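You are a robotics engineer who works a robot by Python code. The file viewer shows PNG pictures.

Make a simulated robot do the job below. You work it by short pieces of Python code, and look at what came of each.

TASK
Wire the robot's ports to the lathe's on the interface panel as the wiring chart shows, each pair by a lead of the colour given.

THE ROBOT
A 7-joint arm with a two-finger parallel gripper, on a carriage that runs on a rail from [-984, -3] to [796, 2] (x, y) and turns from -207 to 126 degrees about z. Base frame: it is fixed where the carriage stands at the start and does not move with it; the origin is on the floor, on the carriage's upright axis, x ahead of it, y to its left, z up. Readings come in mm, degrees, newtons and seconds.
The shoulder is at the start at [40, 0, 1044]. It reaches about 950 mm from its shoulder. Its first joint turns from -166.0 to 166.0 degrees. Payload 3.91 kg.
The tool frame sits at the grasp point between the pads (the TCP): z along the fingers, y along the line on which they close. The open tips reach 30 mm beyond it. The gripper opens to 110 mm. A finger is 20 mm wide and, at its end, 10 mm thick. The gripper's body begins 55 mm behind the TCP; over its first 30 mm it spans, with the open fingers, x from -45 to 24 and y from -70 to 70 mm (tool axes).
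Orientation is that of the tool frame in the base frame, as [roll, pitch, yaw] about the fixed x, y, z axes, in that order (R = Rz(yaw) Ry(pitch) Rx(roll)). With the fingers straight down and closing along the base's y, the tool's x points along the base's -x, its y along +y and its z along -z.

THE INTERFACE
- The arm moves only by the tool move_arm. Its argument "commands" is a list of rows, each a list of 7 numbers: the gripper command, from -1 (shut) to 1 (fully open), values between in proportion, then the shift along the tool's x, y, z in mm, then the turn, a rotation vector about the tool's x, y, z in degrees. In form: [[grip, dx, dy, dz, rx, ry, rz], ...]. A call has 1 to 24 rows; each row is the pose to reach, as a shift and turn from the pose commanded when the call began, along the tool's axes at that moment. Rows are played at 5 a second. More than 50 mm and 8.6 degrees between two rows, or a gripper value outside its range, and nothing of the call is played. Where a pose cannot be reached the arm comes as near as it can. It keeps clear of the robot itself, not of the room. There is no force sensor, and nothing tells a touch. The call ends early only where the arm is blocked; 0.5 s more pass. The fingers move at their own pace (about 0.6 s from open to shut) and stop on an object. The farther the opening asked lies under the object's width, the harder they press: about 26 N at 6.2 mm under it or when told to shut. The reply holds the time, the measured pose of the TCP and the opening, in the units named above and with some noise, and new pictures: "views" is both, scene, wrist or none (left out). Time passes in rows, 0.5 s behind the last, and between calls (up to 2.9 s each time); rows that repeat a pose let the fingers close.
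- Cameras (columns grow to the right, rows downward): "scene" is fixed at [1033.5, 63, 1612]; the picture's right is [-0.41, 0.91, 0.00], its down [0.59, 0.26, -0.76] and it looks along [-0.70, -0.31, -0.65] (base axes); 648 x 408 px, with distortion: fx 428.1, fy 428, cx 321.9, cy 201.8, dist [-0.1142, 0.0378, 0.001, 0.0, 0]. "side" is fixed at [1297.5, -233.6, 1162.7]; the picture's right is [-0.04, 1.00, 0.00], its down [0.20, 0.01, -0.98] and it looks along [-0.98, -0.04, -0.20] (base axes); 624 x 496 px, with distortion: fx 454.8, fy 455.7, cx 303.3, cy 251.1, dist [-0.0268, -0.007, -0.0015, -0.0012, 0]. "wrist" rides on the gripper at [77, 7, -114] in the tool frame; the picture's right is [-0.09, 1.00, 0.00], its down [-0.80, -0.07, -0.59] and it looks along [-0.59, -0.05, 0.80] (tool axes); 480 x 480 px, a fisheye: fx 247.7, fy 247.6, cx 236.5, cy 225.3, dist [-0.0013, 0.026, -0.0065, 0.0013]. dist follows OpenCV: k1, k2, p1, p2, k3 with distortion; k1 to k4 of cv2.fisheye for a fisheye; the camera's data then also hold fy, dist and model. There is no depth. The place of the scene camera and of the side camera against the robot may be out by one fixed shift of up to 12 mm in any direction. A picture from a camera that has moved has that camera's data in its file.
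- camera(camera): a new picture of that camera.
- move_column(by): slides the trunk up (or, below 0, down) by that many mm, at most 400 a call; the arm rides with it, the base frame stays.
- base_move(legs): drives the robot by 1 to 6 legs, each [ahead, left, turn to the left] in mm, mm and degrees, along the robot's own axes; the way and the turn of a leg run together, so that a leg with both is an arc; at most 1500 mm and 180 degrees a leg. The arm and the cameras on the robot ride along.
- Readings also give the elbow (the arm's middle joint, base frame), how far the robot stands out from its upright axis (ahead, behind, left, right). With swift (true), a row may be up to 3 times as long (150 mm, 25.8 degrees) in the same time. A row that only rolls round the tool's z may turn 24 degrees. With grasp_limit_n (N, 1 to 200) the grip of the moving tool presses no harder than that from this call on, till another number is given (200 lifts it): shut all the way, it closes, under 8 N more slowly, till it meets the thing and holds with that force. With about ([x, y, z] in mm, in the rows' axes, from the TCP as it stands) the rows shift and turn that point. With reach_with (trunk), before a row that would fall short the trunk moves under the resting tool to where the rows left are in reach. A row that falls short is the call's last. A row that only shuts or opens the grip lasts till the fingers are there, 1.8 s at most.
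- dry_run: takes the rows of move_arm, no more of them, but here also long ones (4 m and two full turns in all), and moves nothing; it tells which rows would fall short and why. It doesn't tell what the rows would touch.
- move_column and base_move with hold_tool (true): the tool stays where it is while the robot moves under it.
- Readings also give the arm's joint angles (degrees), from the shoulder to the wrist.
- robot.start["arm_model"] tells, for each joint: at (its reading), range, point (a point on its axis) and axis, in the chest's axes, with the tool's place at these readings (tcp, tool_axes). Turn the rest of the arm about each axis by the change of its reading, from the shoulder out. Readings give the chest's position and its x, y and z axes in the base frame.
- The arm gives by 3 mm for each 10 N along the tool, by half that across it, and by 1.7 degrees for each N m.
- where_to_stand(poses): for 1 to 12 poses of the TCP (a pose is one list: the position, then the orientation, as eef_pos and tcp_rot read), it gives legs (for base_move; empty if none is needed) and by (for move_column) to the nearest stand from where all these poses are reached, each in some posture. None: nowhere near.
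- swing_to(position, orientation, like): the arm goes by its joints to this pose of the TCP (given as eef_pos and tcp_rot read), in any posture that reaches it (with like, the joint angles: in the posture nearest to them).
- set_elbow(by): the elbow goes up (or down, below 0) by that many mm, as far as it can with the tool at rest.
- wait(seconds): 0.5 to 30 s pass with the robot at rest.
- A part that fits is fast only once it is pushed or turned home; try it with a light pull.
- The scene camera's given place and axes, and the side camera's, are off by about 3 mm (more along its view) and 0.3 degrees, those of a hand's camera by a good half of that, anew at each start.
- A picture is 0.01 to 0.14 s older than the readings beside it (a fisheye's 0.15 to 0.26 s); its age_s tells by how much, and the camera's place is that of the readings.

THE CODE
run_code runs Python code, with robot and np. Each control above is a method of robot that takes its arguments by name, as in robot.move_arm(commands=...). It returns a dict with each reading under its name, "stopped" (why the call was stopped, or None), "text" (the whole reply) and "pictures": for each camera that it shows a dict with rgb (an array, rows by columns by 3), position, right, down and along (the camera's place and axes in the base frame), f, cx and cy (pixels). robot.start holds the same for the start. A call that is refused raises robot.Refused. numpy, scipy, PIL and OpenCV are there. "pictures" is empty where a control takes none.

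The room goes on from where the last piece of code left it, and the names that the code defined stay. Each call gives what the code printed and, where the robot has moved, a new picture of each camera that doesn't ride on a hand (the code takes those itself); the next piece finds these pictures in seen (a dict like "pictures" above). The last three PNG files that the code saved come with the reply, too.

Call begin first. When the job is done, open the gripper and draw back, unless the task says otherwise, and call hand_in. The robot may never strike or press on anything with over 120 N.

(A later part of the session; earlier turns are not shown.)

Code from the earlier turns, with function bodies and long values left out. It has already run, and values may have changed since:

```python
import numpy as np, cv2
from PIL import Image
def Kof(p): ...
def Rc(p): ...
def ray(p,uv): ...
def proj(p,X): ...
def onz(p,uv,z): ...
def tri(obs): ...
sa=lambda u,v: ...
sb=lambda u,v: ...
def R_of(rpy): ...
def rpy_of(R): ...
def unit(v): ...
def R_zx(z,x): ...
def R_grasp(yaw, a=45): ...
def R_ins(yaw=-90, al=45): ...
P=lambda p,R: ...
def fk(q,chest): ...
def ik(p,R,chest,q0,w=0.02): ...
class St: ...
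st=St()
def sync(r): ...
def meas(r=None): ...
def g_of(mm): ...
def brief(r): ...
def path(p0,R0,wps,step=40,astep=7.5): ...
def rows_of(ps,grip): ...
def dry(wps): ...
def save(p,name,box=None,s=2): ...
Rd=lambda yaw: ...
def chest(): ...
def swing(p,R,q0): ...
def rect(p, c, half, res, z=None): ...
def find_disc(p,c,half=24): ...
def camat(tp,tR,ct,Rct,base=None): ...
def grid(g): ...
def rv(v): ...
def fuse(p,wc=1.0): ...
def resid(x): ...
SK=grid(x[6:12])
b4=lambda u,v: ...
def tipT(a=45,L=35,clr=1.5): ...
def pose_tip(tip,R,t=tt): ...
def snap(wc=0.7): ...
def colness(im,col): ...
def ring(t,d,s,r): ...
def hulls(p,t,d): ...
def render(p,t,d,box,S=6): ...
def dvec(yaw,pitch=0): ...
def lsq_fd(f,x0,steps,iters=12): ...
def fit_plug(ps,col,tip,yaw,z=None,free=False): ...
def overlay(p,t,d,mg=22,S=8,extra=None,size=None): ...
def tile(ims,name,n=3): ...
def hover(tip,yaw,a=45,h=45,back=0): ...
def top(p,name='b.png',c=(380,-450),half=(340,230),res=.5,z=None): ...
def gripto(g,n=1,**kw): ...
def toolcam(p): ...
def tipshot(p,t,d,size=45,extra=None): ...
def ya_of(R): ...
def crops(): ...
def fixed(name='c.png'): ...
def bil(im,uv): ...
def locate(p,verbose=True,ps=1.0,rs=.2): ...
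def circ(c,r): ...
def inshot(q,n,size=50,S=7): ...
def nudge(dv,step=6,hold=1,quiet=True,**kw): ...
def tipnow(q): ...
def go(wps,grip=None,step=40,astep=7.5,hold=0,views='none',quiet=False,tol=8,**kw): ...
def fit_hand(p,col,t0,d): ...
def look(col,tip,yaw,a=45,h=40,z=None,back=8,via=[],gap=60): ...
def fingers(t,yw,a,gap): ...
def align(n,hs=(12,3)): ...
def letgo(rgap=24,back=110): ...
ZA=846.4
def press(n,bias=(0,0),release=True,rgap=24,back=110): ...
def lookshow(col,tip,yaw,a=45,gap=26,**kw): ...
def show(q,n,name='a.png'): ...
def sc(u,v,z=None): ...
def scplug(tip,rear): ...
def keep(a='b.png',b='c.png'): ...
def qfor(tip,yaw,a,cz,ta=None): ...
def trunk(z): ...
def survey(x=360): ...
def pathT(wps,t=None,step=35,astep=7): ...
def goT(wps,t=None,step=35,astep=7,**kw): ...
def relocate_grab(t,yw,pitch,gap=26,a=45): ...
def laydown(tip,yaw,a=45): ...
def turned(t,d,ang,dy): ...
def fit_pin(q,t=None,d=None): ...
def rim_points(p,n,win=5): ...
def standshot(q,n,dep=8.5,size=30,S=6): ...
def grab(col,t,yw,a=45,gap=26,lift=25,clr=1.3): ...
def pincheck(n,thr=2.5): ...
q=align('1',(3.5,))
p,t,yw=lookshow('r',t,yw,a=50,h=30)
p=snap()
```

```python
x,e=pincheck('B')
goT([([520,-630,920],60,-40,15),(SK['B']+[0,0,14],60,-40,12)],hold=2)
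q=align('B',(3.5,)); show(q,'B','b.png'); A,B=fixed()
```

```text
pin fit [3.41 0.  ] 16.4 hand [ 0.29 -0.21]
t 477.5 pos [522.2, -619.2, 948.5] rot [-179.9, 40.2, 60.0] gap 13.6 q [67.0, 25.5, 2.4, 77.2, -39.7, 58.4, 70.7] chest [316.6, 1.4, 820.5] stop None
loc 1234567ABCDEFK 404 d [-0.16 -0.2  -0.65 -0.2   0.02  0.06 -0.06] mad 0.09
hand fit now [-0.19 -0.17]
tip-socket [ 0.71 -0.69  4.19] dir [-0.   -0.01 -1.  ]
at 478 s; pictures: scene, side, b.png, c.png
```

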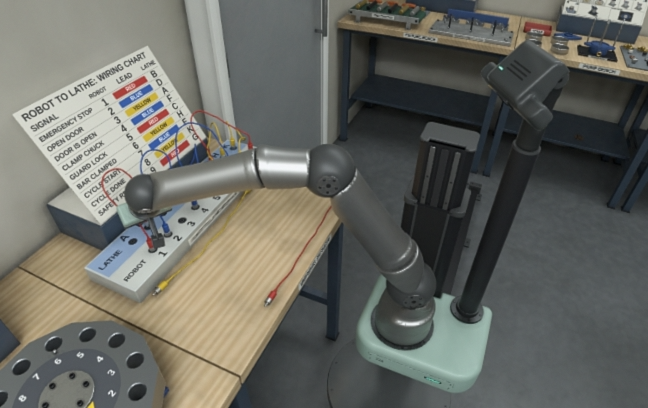

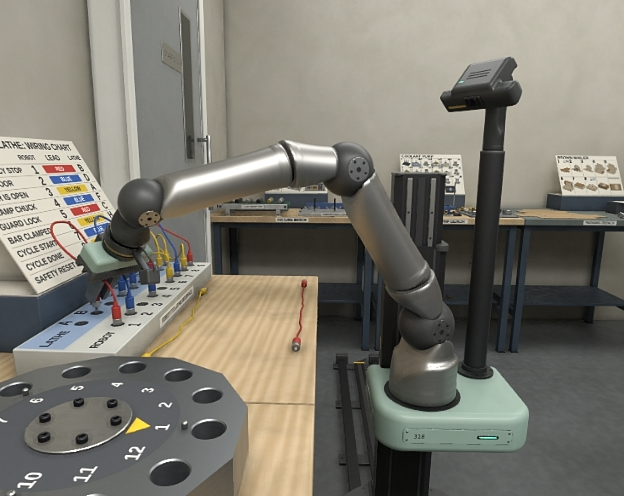

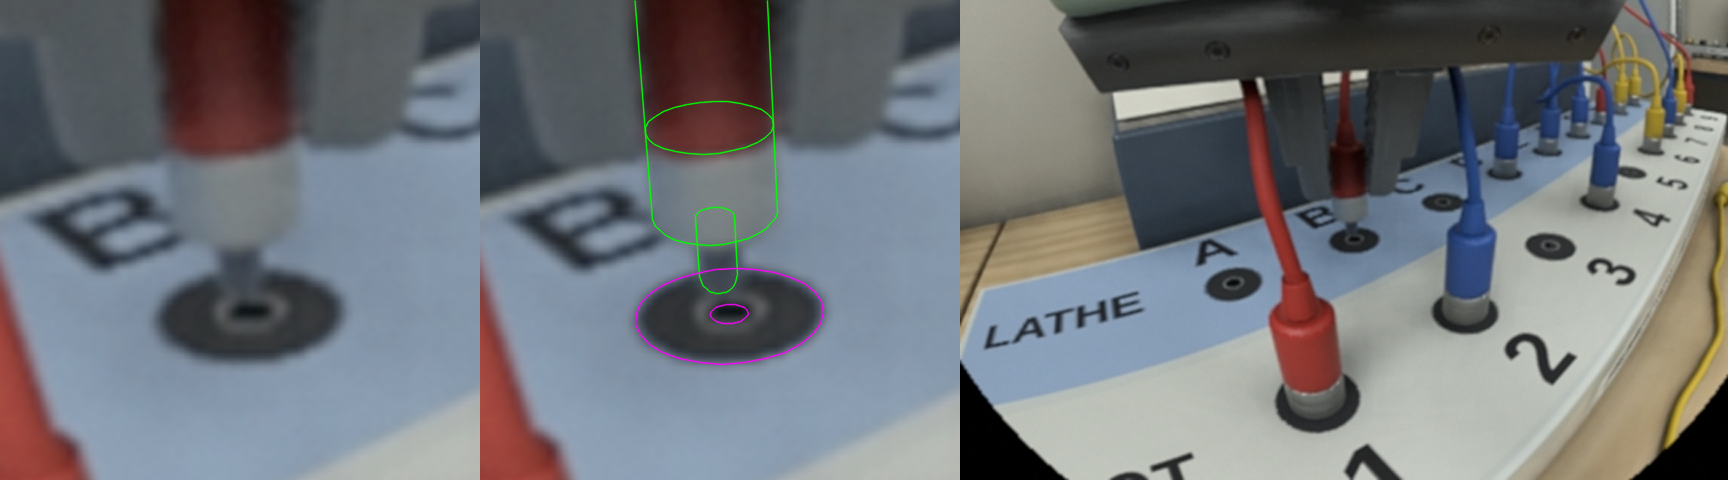

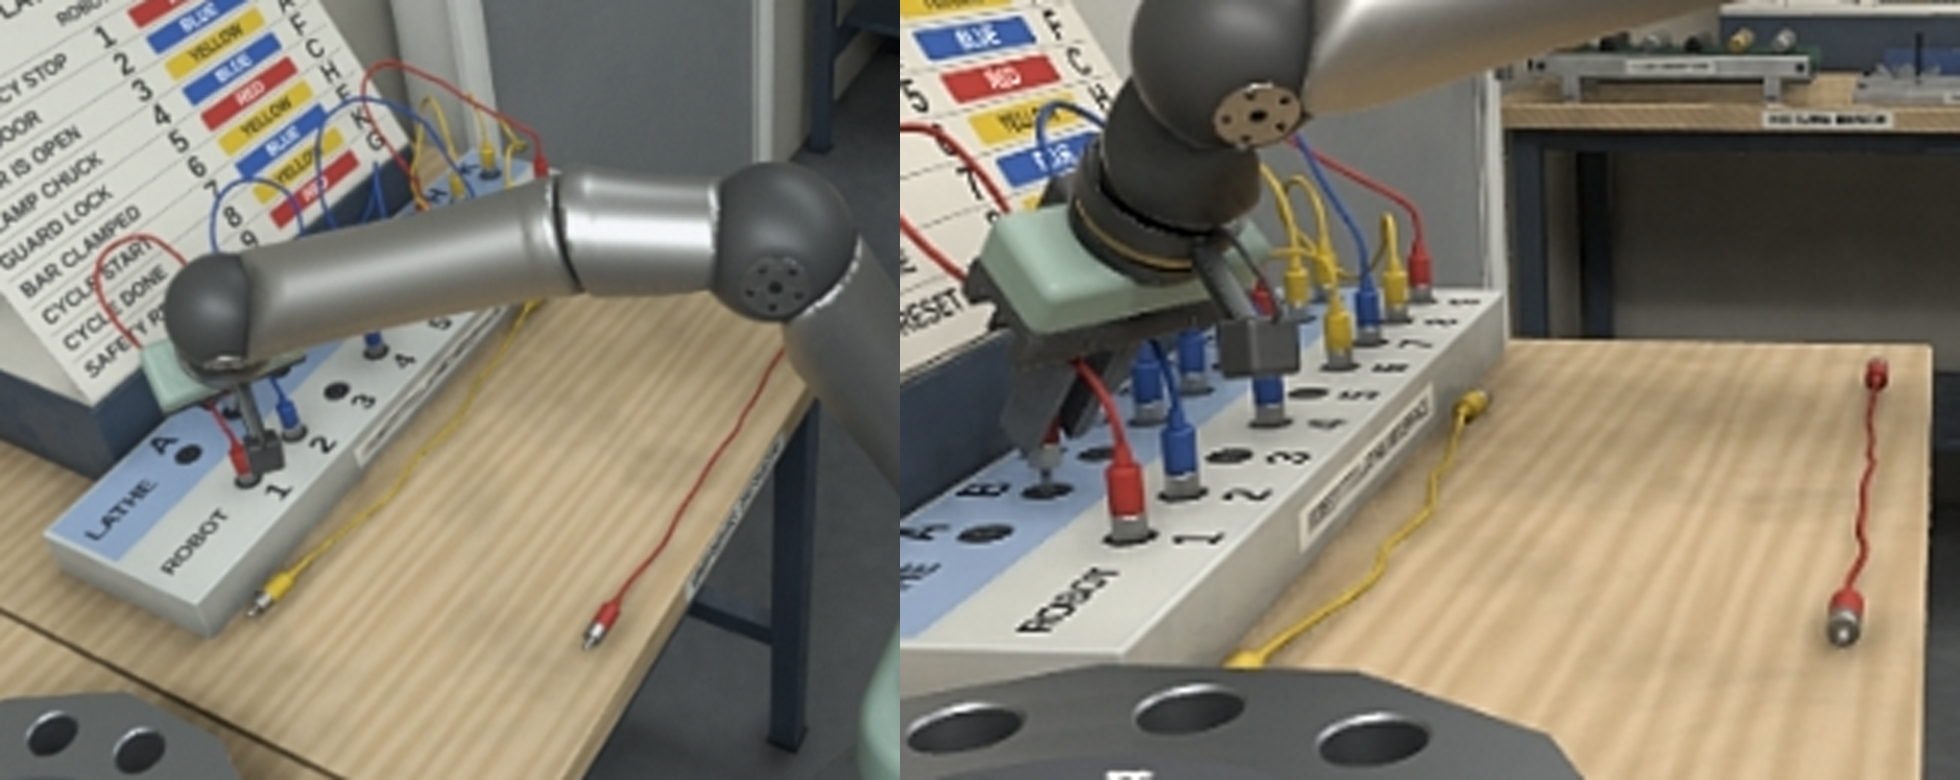

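```python
if press('B',back=150):
    keep()
    q=locate(snap()); tile([standshot(q,n,S=7) for n in '12BD4'],'a.png',6)
    p,t,yw=lookshow('r',(122,-269),180,a=45,via=[([480,-440,1020],80,-25),([260,-350,980],130,5),([180,-300,950],165,28)])
```

```text
cmd -6.5 tip [-0.33  0.07 -2.79] hand [-0.43 -0.12] rot [-0.72  0.28  0.08] 13.6
cmd -17.0 tip [-0.15 -0.25 -8.5 ] hand [-0.31 -0.21] rot [-1.16  0.35  0.11] 13.7
cmd -19.5 tip [-0.17 -0.28 -8.52] hand [-0.32 -0.19] rot [-1.45  0.35  0.1 ] 13.7
cmd -6.5 tip [-0.15 -0.2  -8.56] hand [-0.32 -0.2 ] rot [-0.43  0.22  0.11] 13.7
SEATED B
loc 123456789ABCDEFG 444 d [ 0.35  0.77 -1.18 -0.29 -0.    0.19 -0.04] mad 0.1
t 493.2 pos [180.1, -268.0, 910.3] rot [-180.0, -45.2, 179.7] gap 59.7 q [80.4, -15.4, -13.6, 134.2, -53.5, 69.1, -69.3] chest [316.1, 1.5, 819.6] stop None
plug [ 123.93 -269.93  846.4 ] 180.2 err 13.4
at 493 s; pictures: scene, side, c.png, a.png, b.png
```

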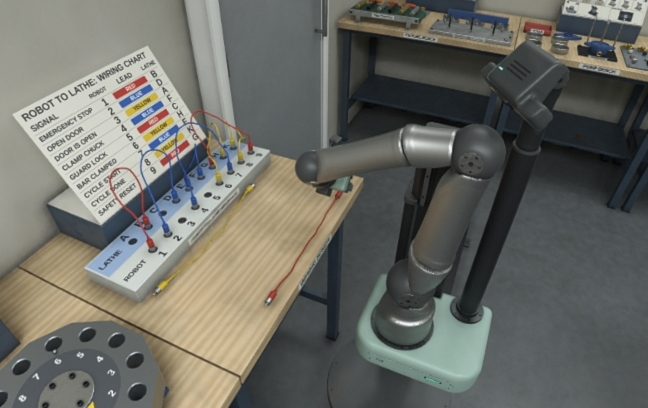

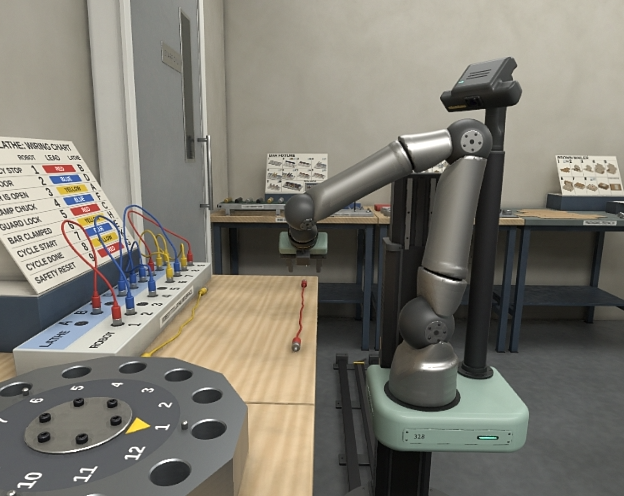

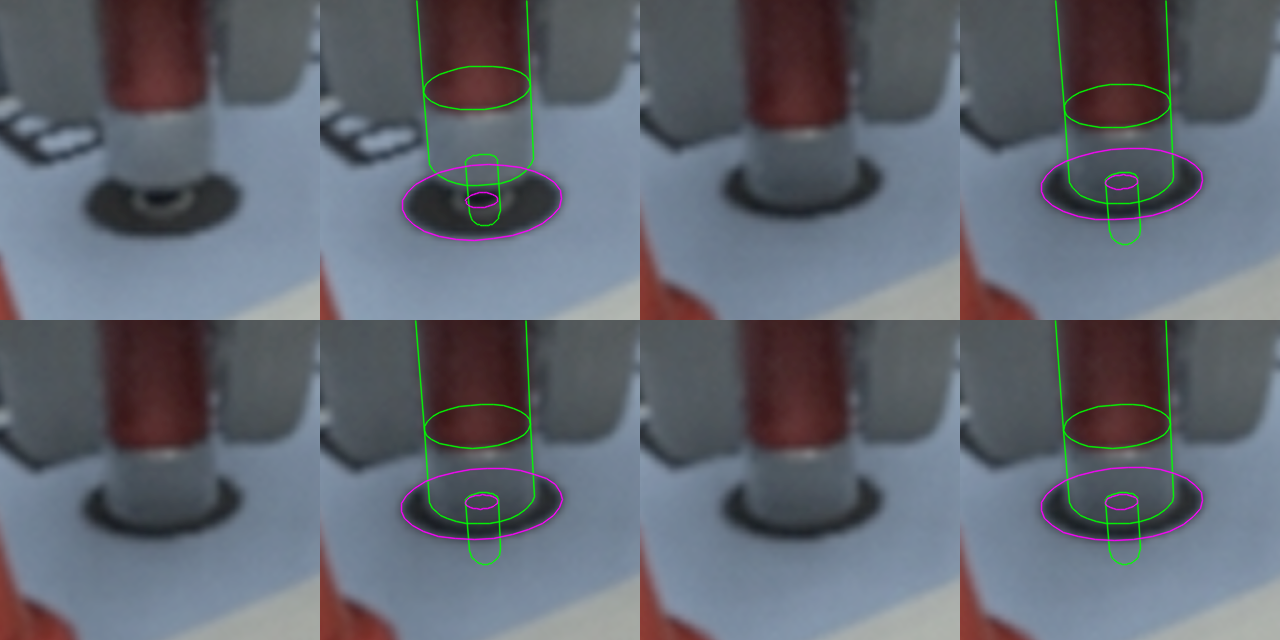

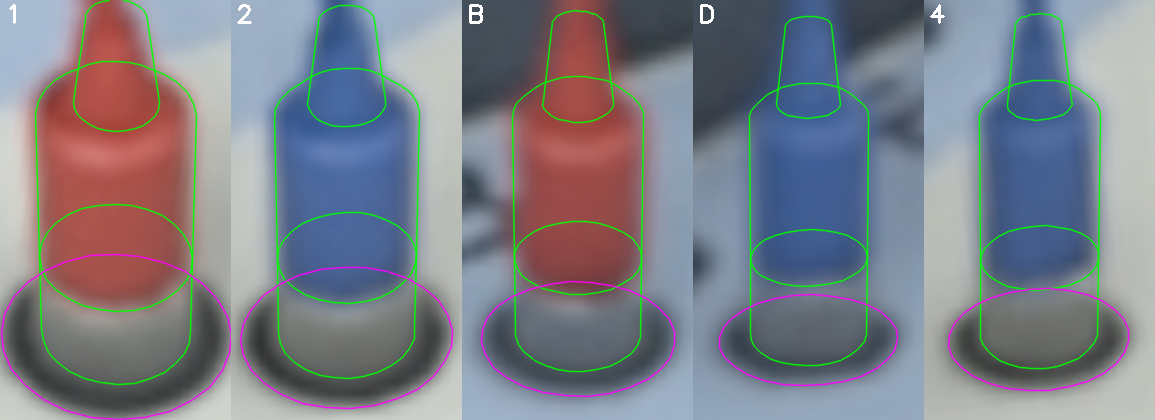

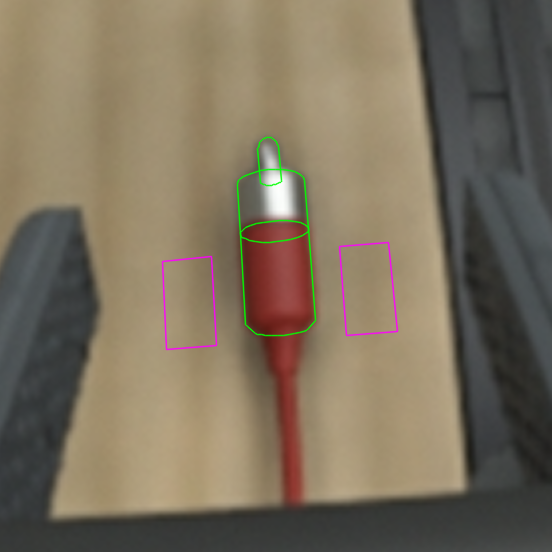

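```python
grab('r',t,yw,a=45)
goT([([110,-350,875],190,45,20),([95,-440,878],198,45,20),([130,-465,950],165,20),([220,-490,985],110,-15),([320,-510,965],90,-45),([343,-535,920],90,-45,20),(SK['5']+[0,0,13],90,-45,15)],hold=2)
x,e=pincheck('5'); Image.fromarray(st.pim).save('a.png')
q=align('5',(3.5,)); show(q,'5','b.png'); A,B=fixed()
```

```text
gap 13.5 13.5 z [846.2 846.3 846.3] corr [ 0.23 -0.73 -0.24] hand fit [ 0.79 -0.03] [ 0.78 -0.21]
t 505.9 pos [343.2, -554.0, 945.3] rot [180.0, 45.2, 90.0] gap 13.5 q [79.2, 3.9, -13.1, 109.4, 6.3, 21.7, -6.9] chest [316.1, 1.5, 819.6] stop None
pin fit [ 1.77 -0.3 ] 5.4 hand [ 0.11 -0.24]
loc 123456789BCDFGHK 426 d [ 0.08  0.12  0.44 -0.26 -0.01  0.09 -0.06] mad 0.1
hand fit now [-0.07 -0.26]
tip-socket [ 0.27 -0.32  4.84] dir [-0.   -0.01 -1.  ]
at 507 s; pictures: scene, side, a.png, b.png, c.png
```

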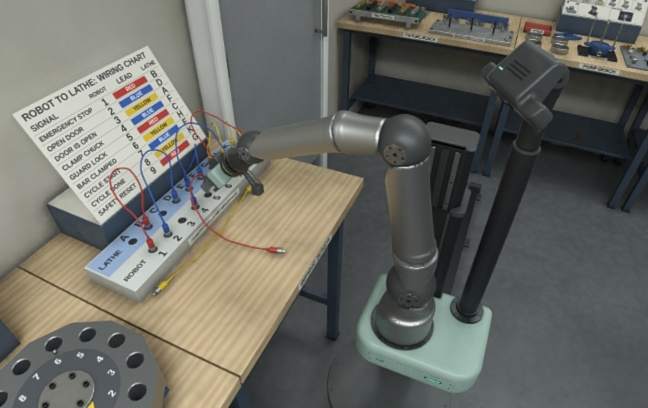

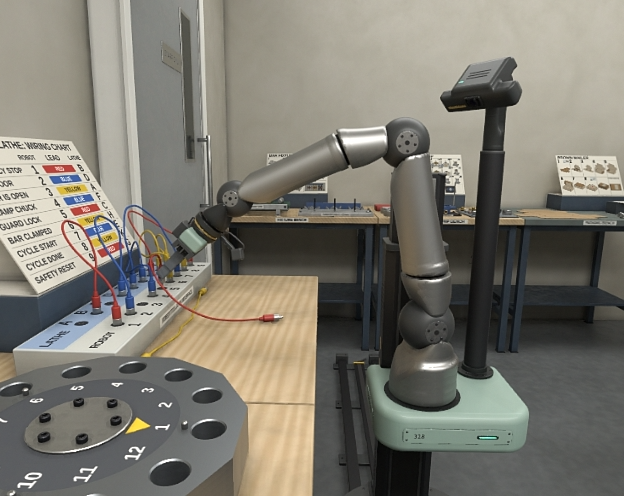

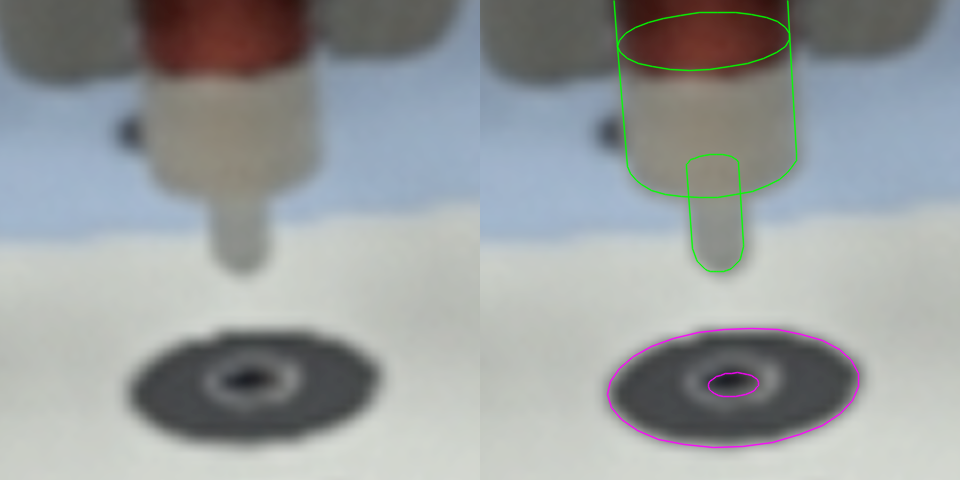

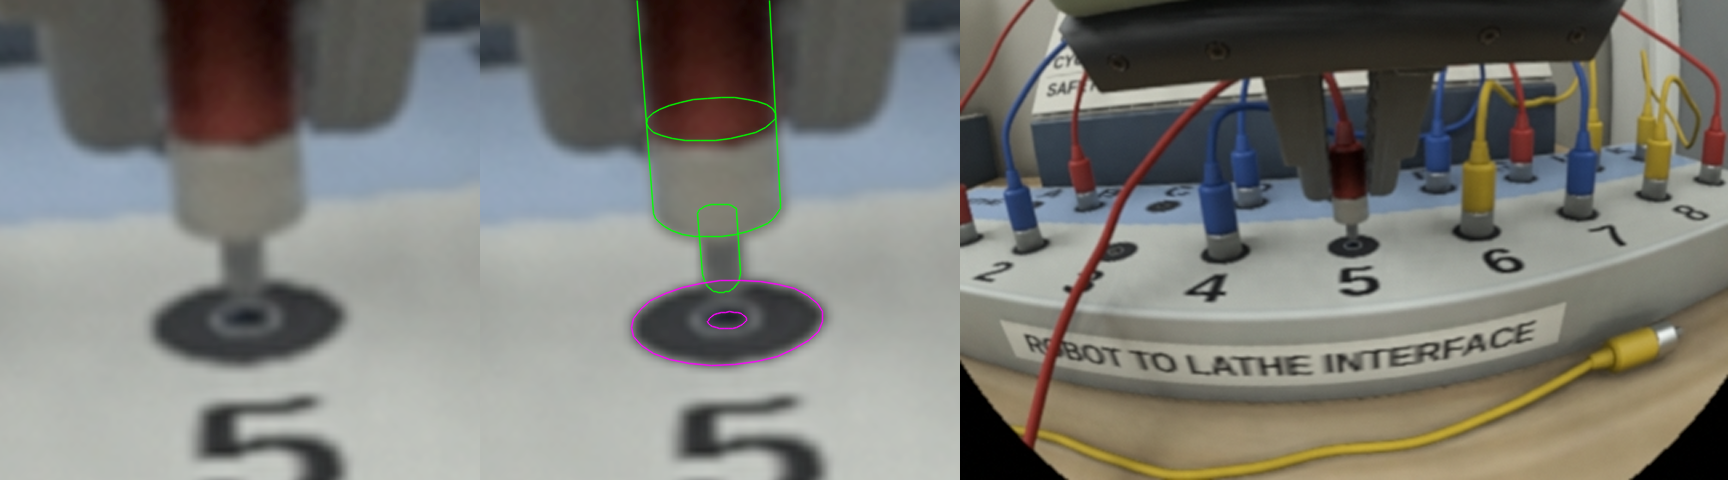

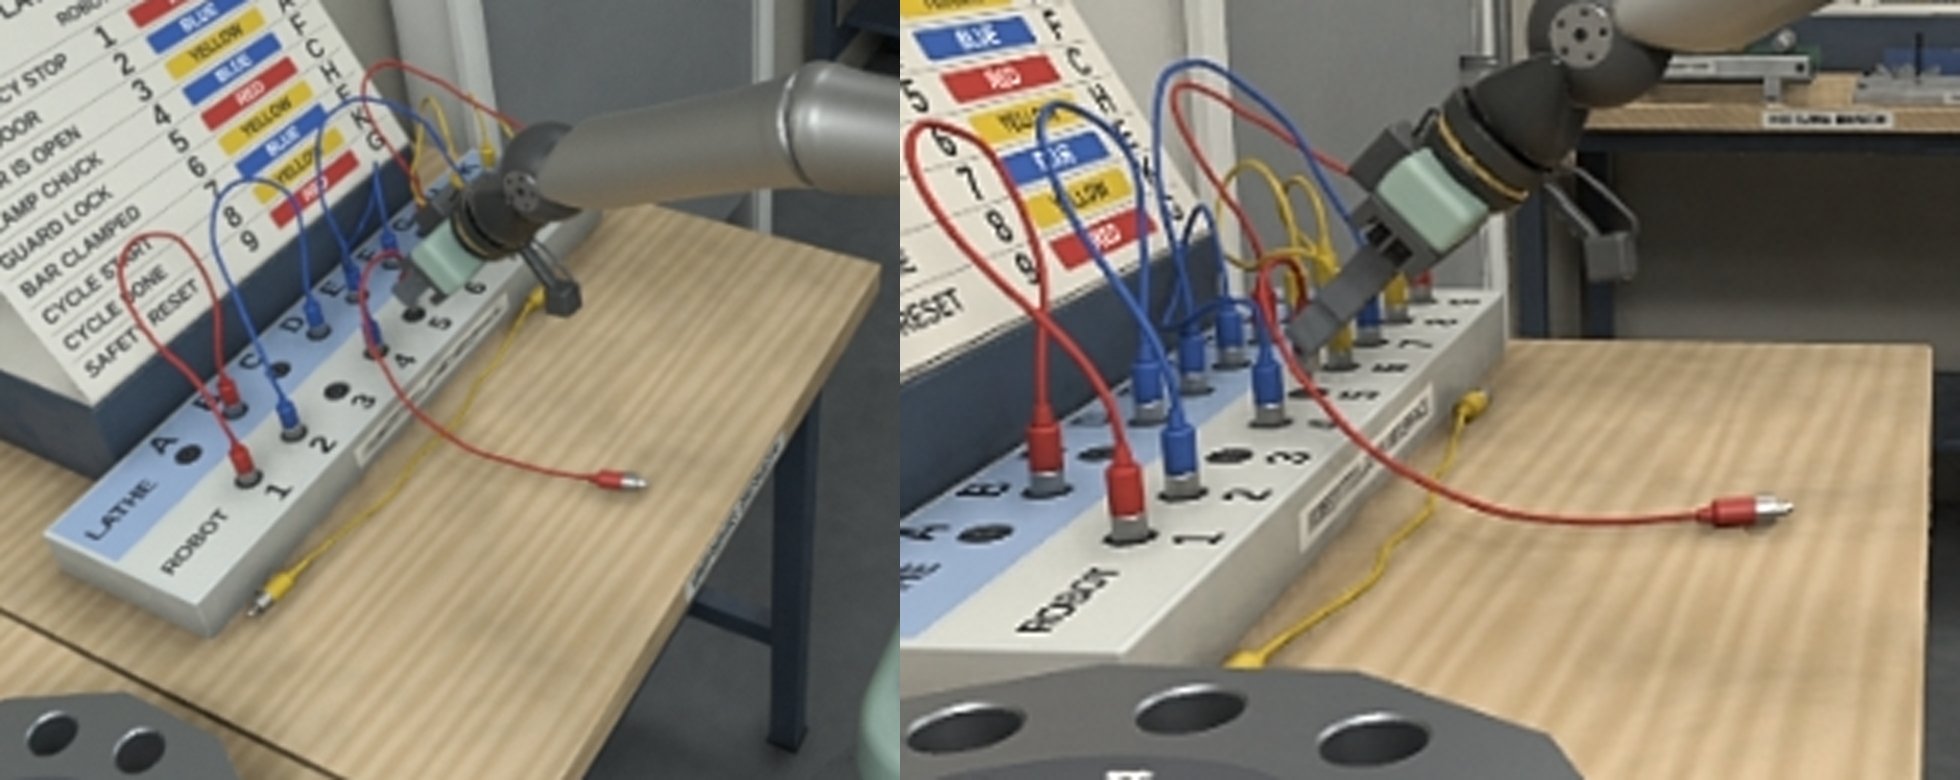

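```python
st.tt=st.tt+st.dt*.4+[0,-.25,0]
if press('5',bias=(0,-.2)):
    keep()
    tip,yaw=scplug((648,484),(598,478))
    goT([([400,-430,990],95,-10)],quiet=True); trunk(930)
    p,t,yw=lookshow('r',tip,yaw,a=49,h=35)
```

```text
cmd -6.5 tip [-0.13  0.03 -3.17] hand [-0.64  0.  ] rot [-0.84 -0.06 -0.  ] 13.4
cmd -17.0 tip [-0.13 -0.17 -8.66] hand [-0.66 -0.  ] rot [-1.44 -0.02  0.06] 13.4
cmd -19.5 tip [-0.12 -0.31 -8.7 ] hand [-0.67  0.  ] rot [-1.83 -0.03  0.06] 13.4
cmd -6.7 tip [-0.12 -0.15 -8.72] hand [-0.59  0.01] rot [-0.6  -0.03  0.02] 13.4
SEATED 5
from scene [ 408.55 -303.88  846.4 ] 105
trunk [318.0, 0.3, 930.0] [-0.45  1.35 -1.83] [80.1, 1.8, -4.0, 104.6, 0.1, 63.5, 0.9] None
t 523.3 pos [422.6, -360.1, 901.8] rot [-179.7, -49.0, 104.6] gap 59.8 q [75.9, 29.9, -2.9, 100.3, -1.7, 98.8, -3.4] chest [318.0, 0.3, 930.0] stop None
plug [ 408.59 -304.75  846.4 ] 104.7 err 578.7
at 523 s; pictures: scene, side, c.png, b.png
```

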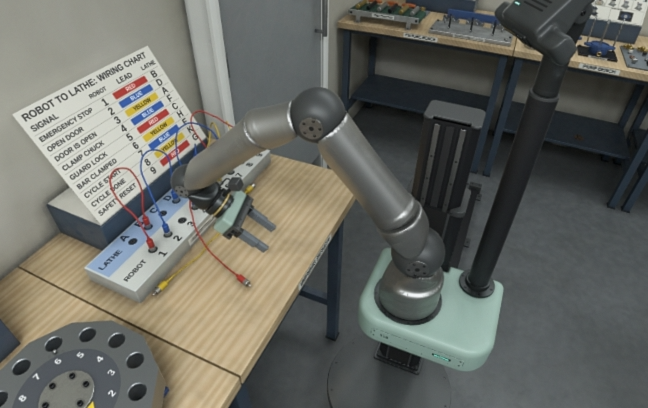

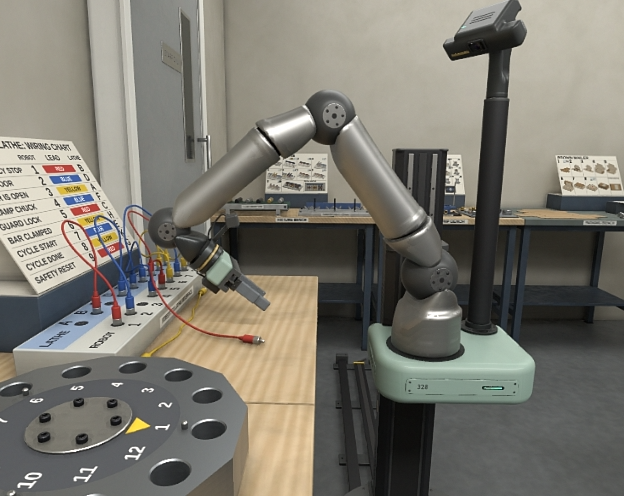

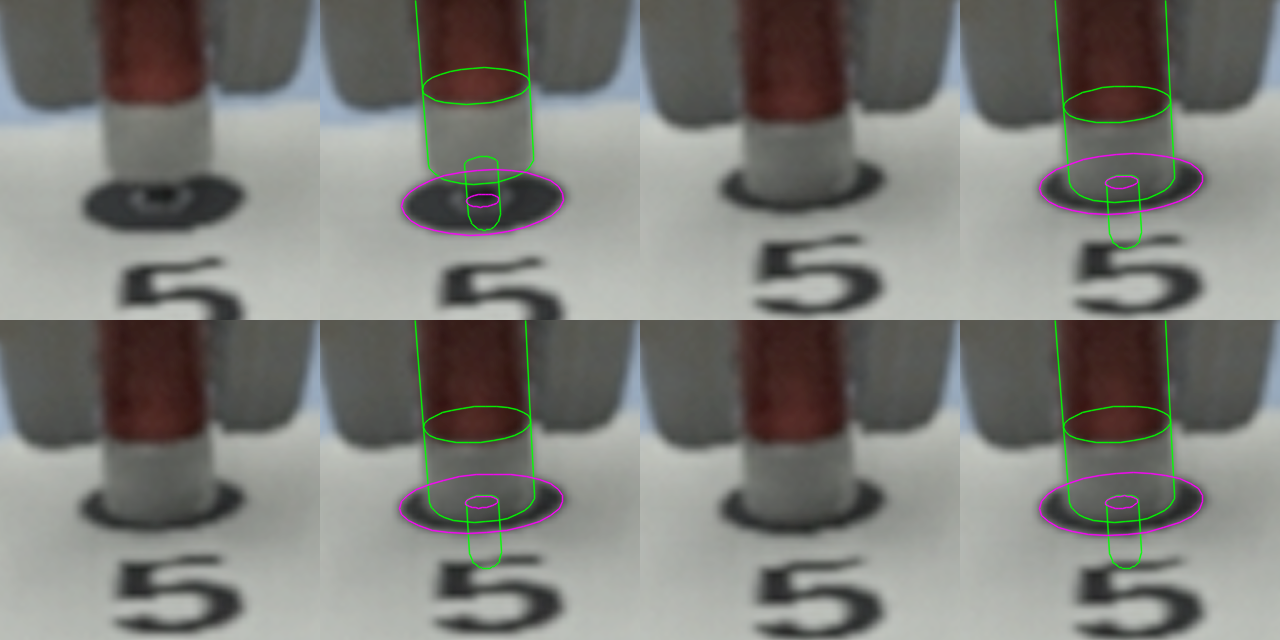

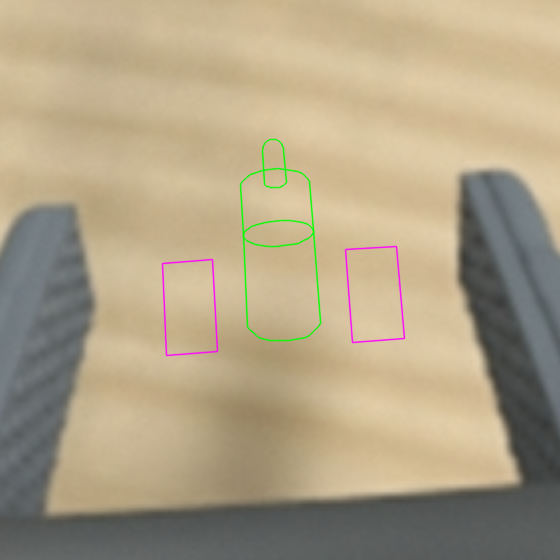

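```python
tip,yaw=scplug((546,586),(505,560))
p,t,yw=lookshow('r',tip,yaw,a=49,h=35,via=[(np.r_[tip,ZA+60]-[50,0,0],90,45)])
A,B=fixed()
```

```text
from scene [ 532.83 -325.21  846.4 ] 78
t 524.9 pos [522.4, -382.9, 903.5] rot [-179.9, -49.0, 78.1] gap 59.8 q [72.6, 33.7, -4.7, 93.7, 20.8, 98.9, 18.7] chest [318.0, 0.3, 930.0] stop None
plug [ 538.08 -325.23  846.4 ] 72.9 err 22.2
at 525 s; pictures: scene, side, b.png, c.png
```

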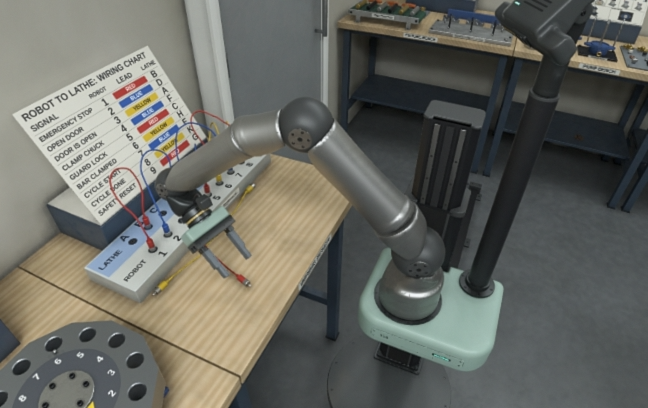

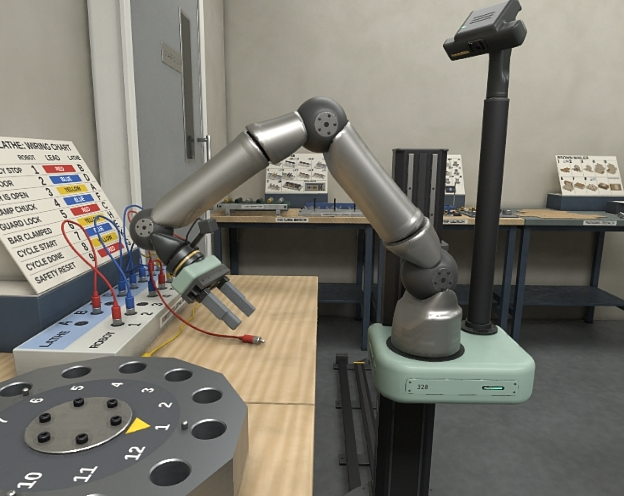

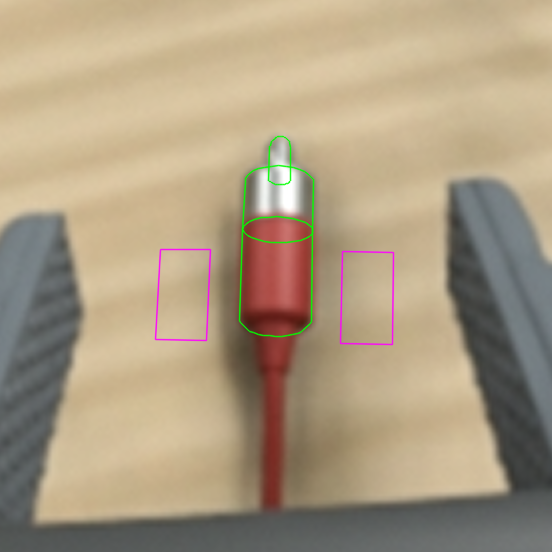

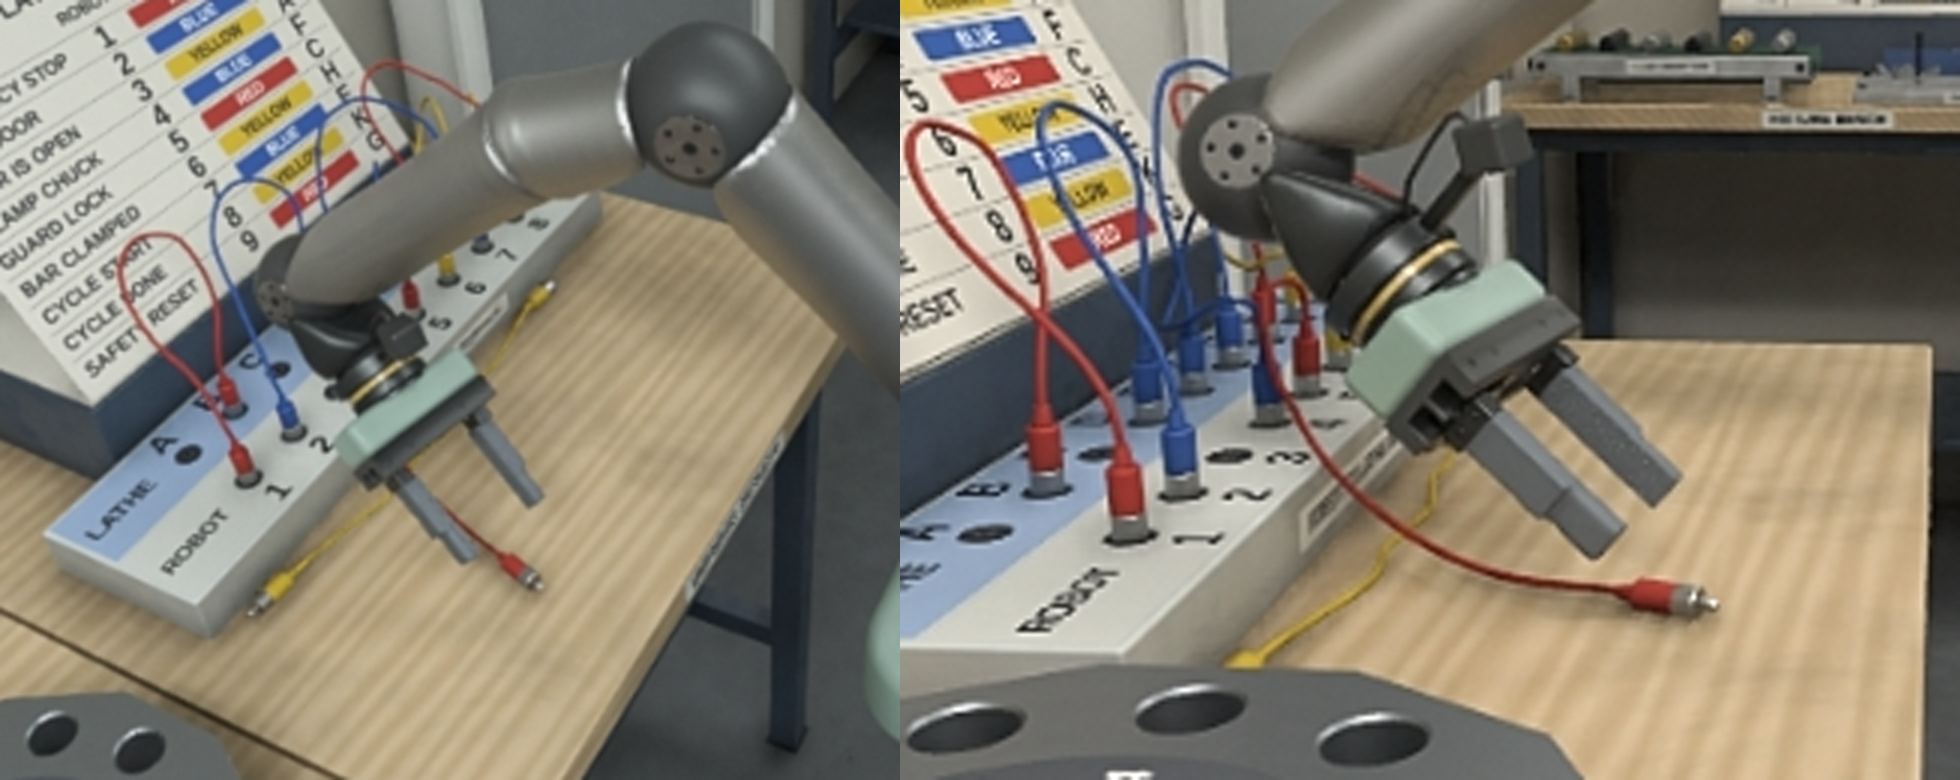

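```python
import inspect
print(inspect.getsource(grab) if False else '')
r=grab('r',t,yw,a=49)
print(r)
```

```text
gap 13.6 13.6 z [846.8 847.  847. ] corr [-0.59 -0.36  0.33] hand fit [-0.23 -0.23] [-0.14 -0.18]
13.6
at 529 s; pictures: scene, side, a.png
```

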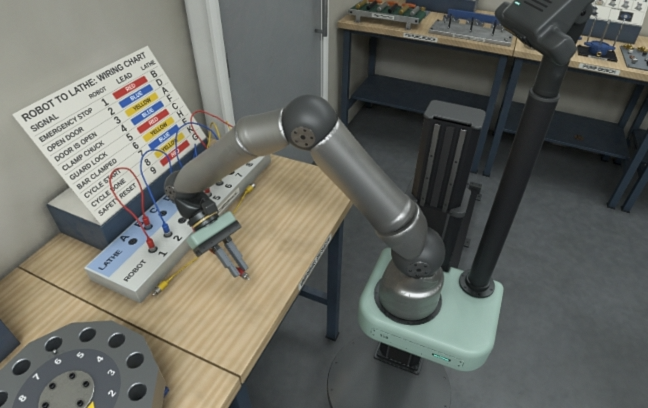

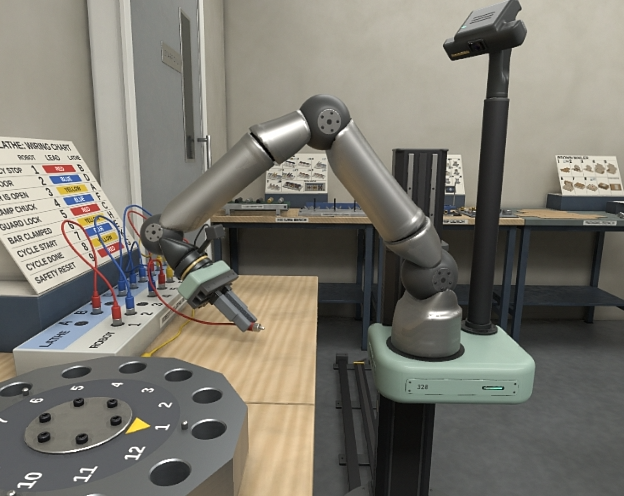

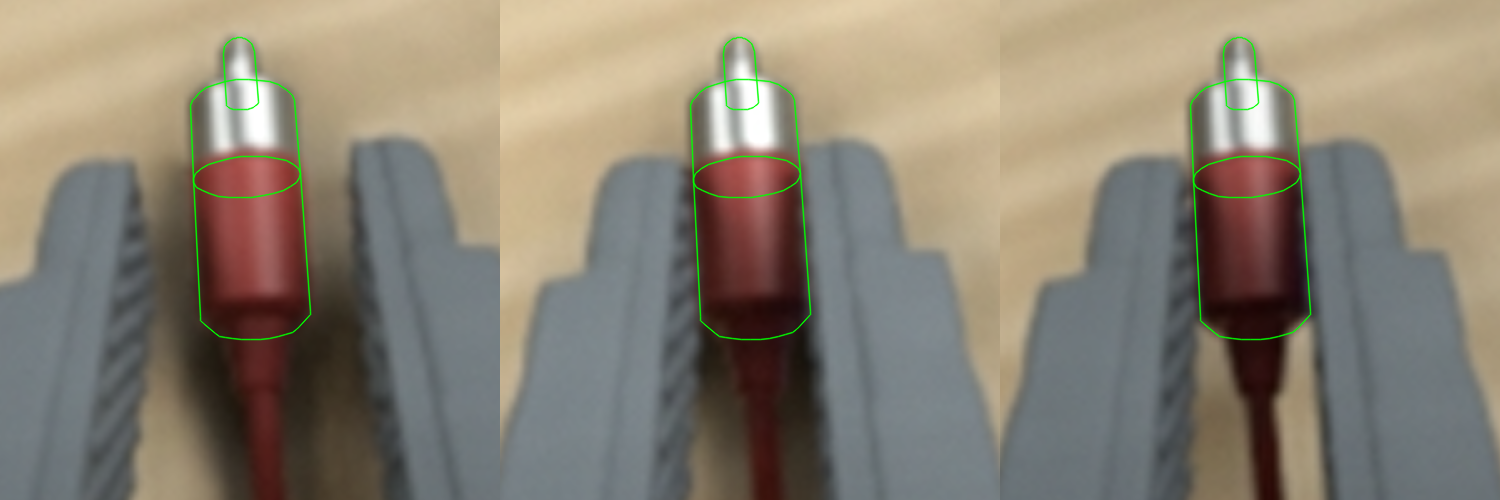

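```python
r=goT([([520,-360,920],78,20),([480,-420,960],85,-15)])
r=trunk(815)
r=goT([([455,-480,960],90,-41)])
p=snap(); save(p['rgb'] if isinstance(p,dict) and 'rgb' in p else p,'a.png')
fixed()
```

```text
t 531.3 pos [478.3, -420.7, 1011.8] rot [179.9, 15.3, 85.0] gap 13.6 q [61.2, 0.5, -9.6, 111.3, -7.5, 54.3, 27.7] chest [318.0, 0.2, 930.0] stop None
trunk [316.7, 0.1, 815.4] [-1.56  1.16 -0.93] [65.5, -1.5, -5.1, 95.1, -6.6, 72.6, 25.5] None
t 534.8 pos [454.1, -456.9, 1008.0] rot [-179.6, 41.2, 90.1] gap 13.6 q [66.5, -9.1, -5.6, 110.4, -19.6, 40.4, 28.1] chest [316.7, 0.1, 815.4] stop None
at 535 s; pictures: scene, side, a.png, c.png
```

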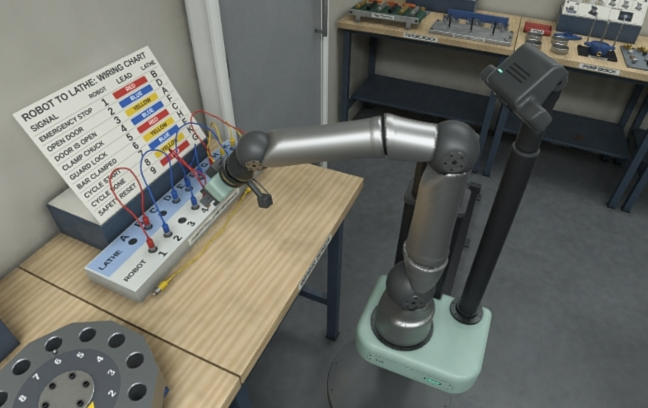

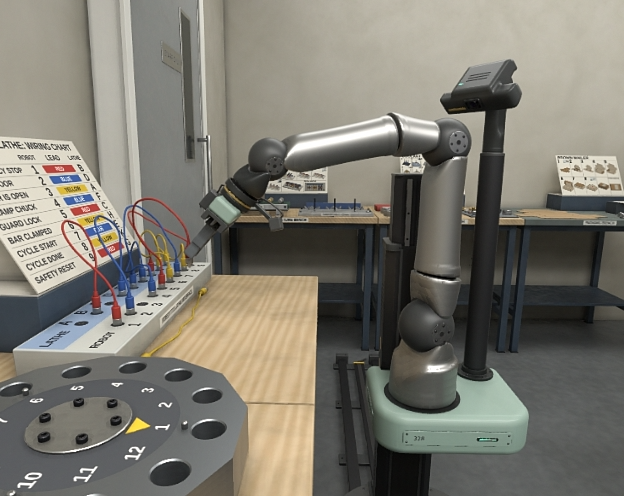

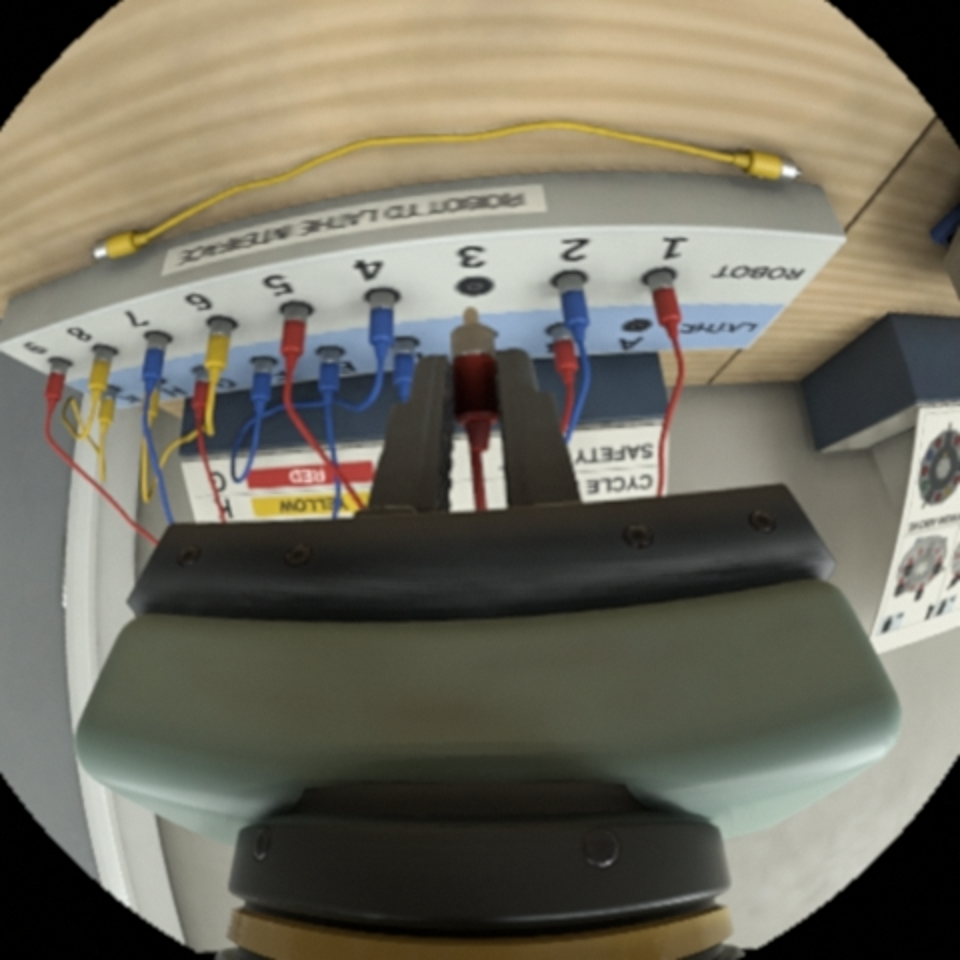

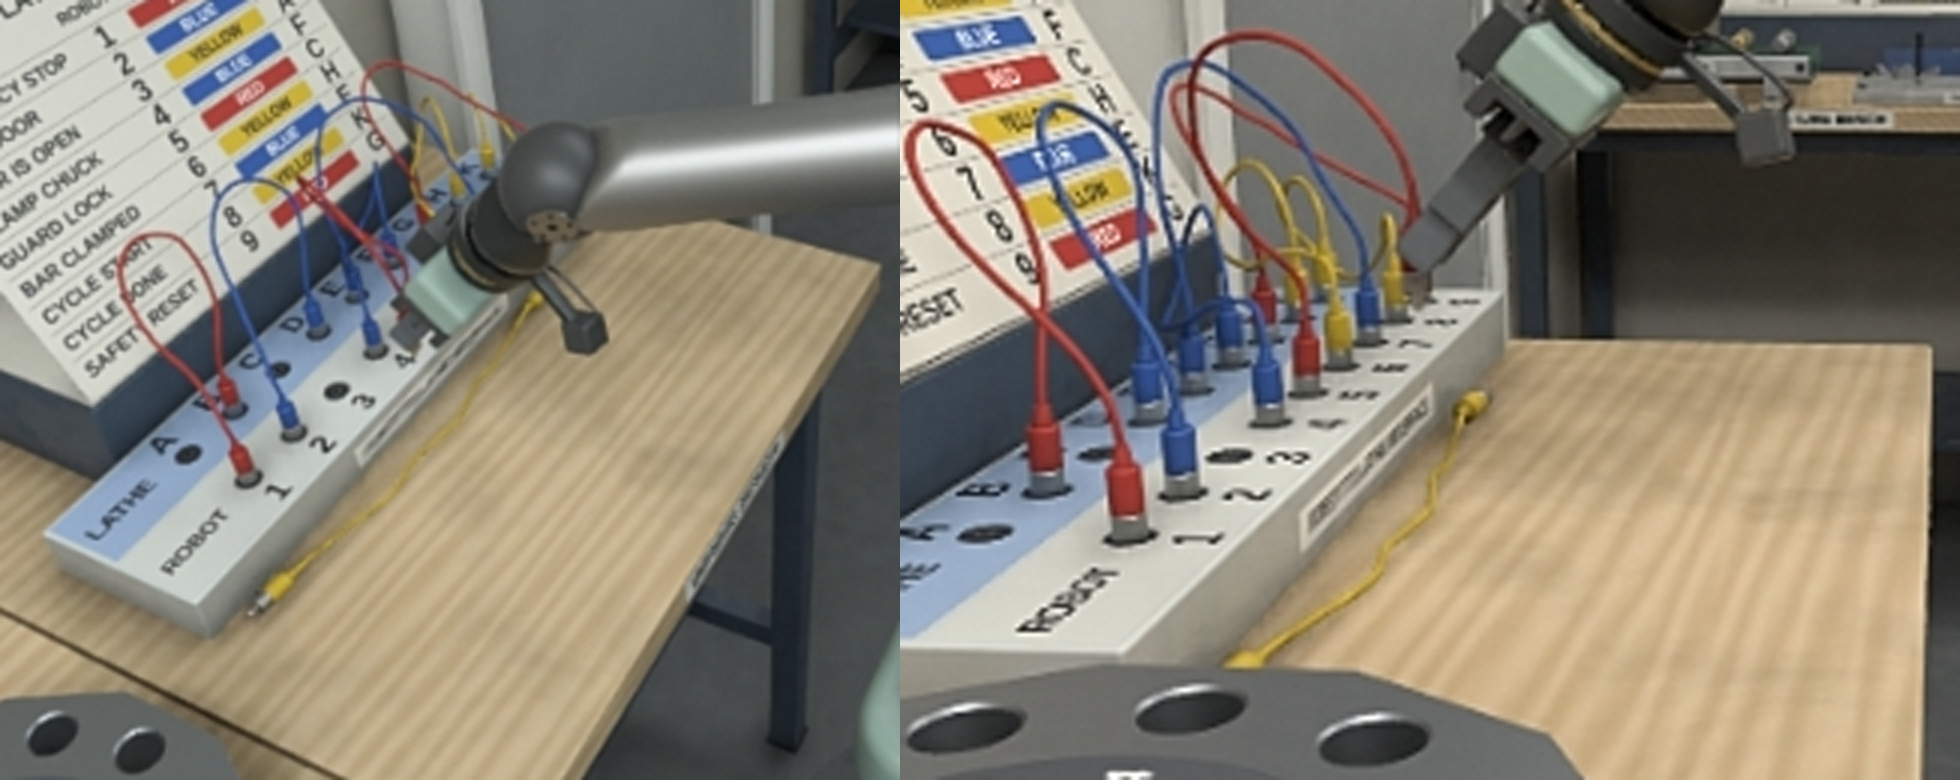

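```python
r=goT([([455,-525,925],90,-41),(SK['3']+[0,0,13],90,-41,20)])
x=pincheck('3'); print(x)
fixed()
```

```text
t 536.3 pos [454.2, -552.9, 945.6] rot [-179.8, 41.1, 90.1] gap 13.6 q [68.3, 6.4, -9.2, 103.8, -15.1, 30.5, 23.2] chest [316.7, 0.1, 815.4] stop None
pin fit [ 1.13 -0.1 ] 17.6 hand [-0.25 -0.06]
(array([ 1.13, -0.1 ]), 17.590114096625932)
at 536 s; pictures: scene, side, c.png
```

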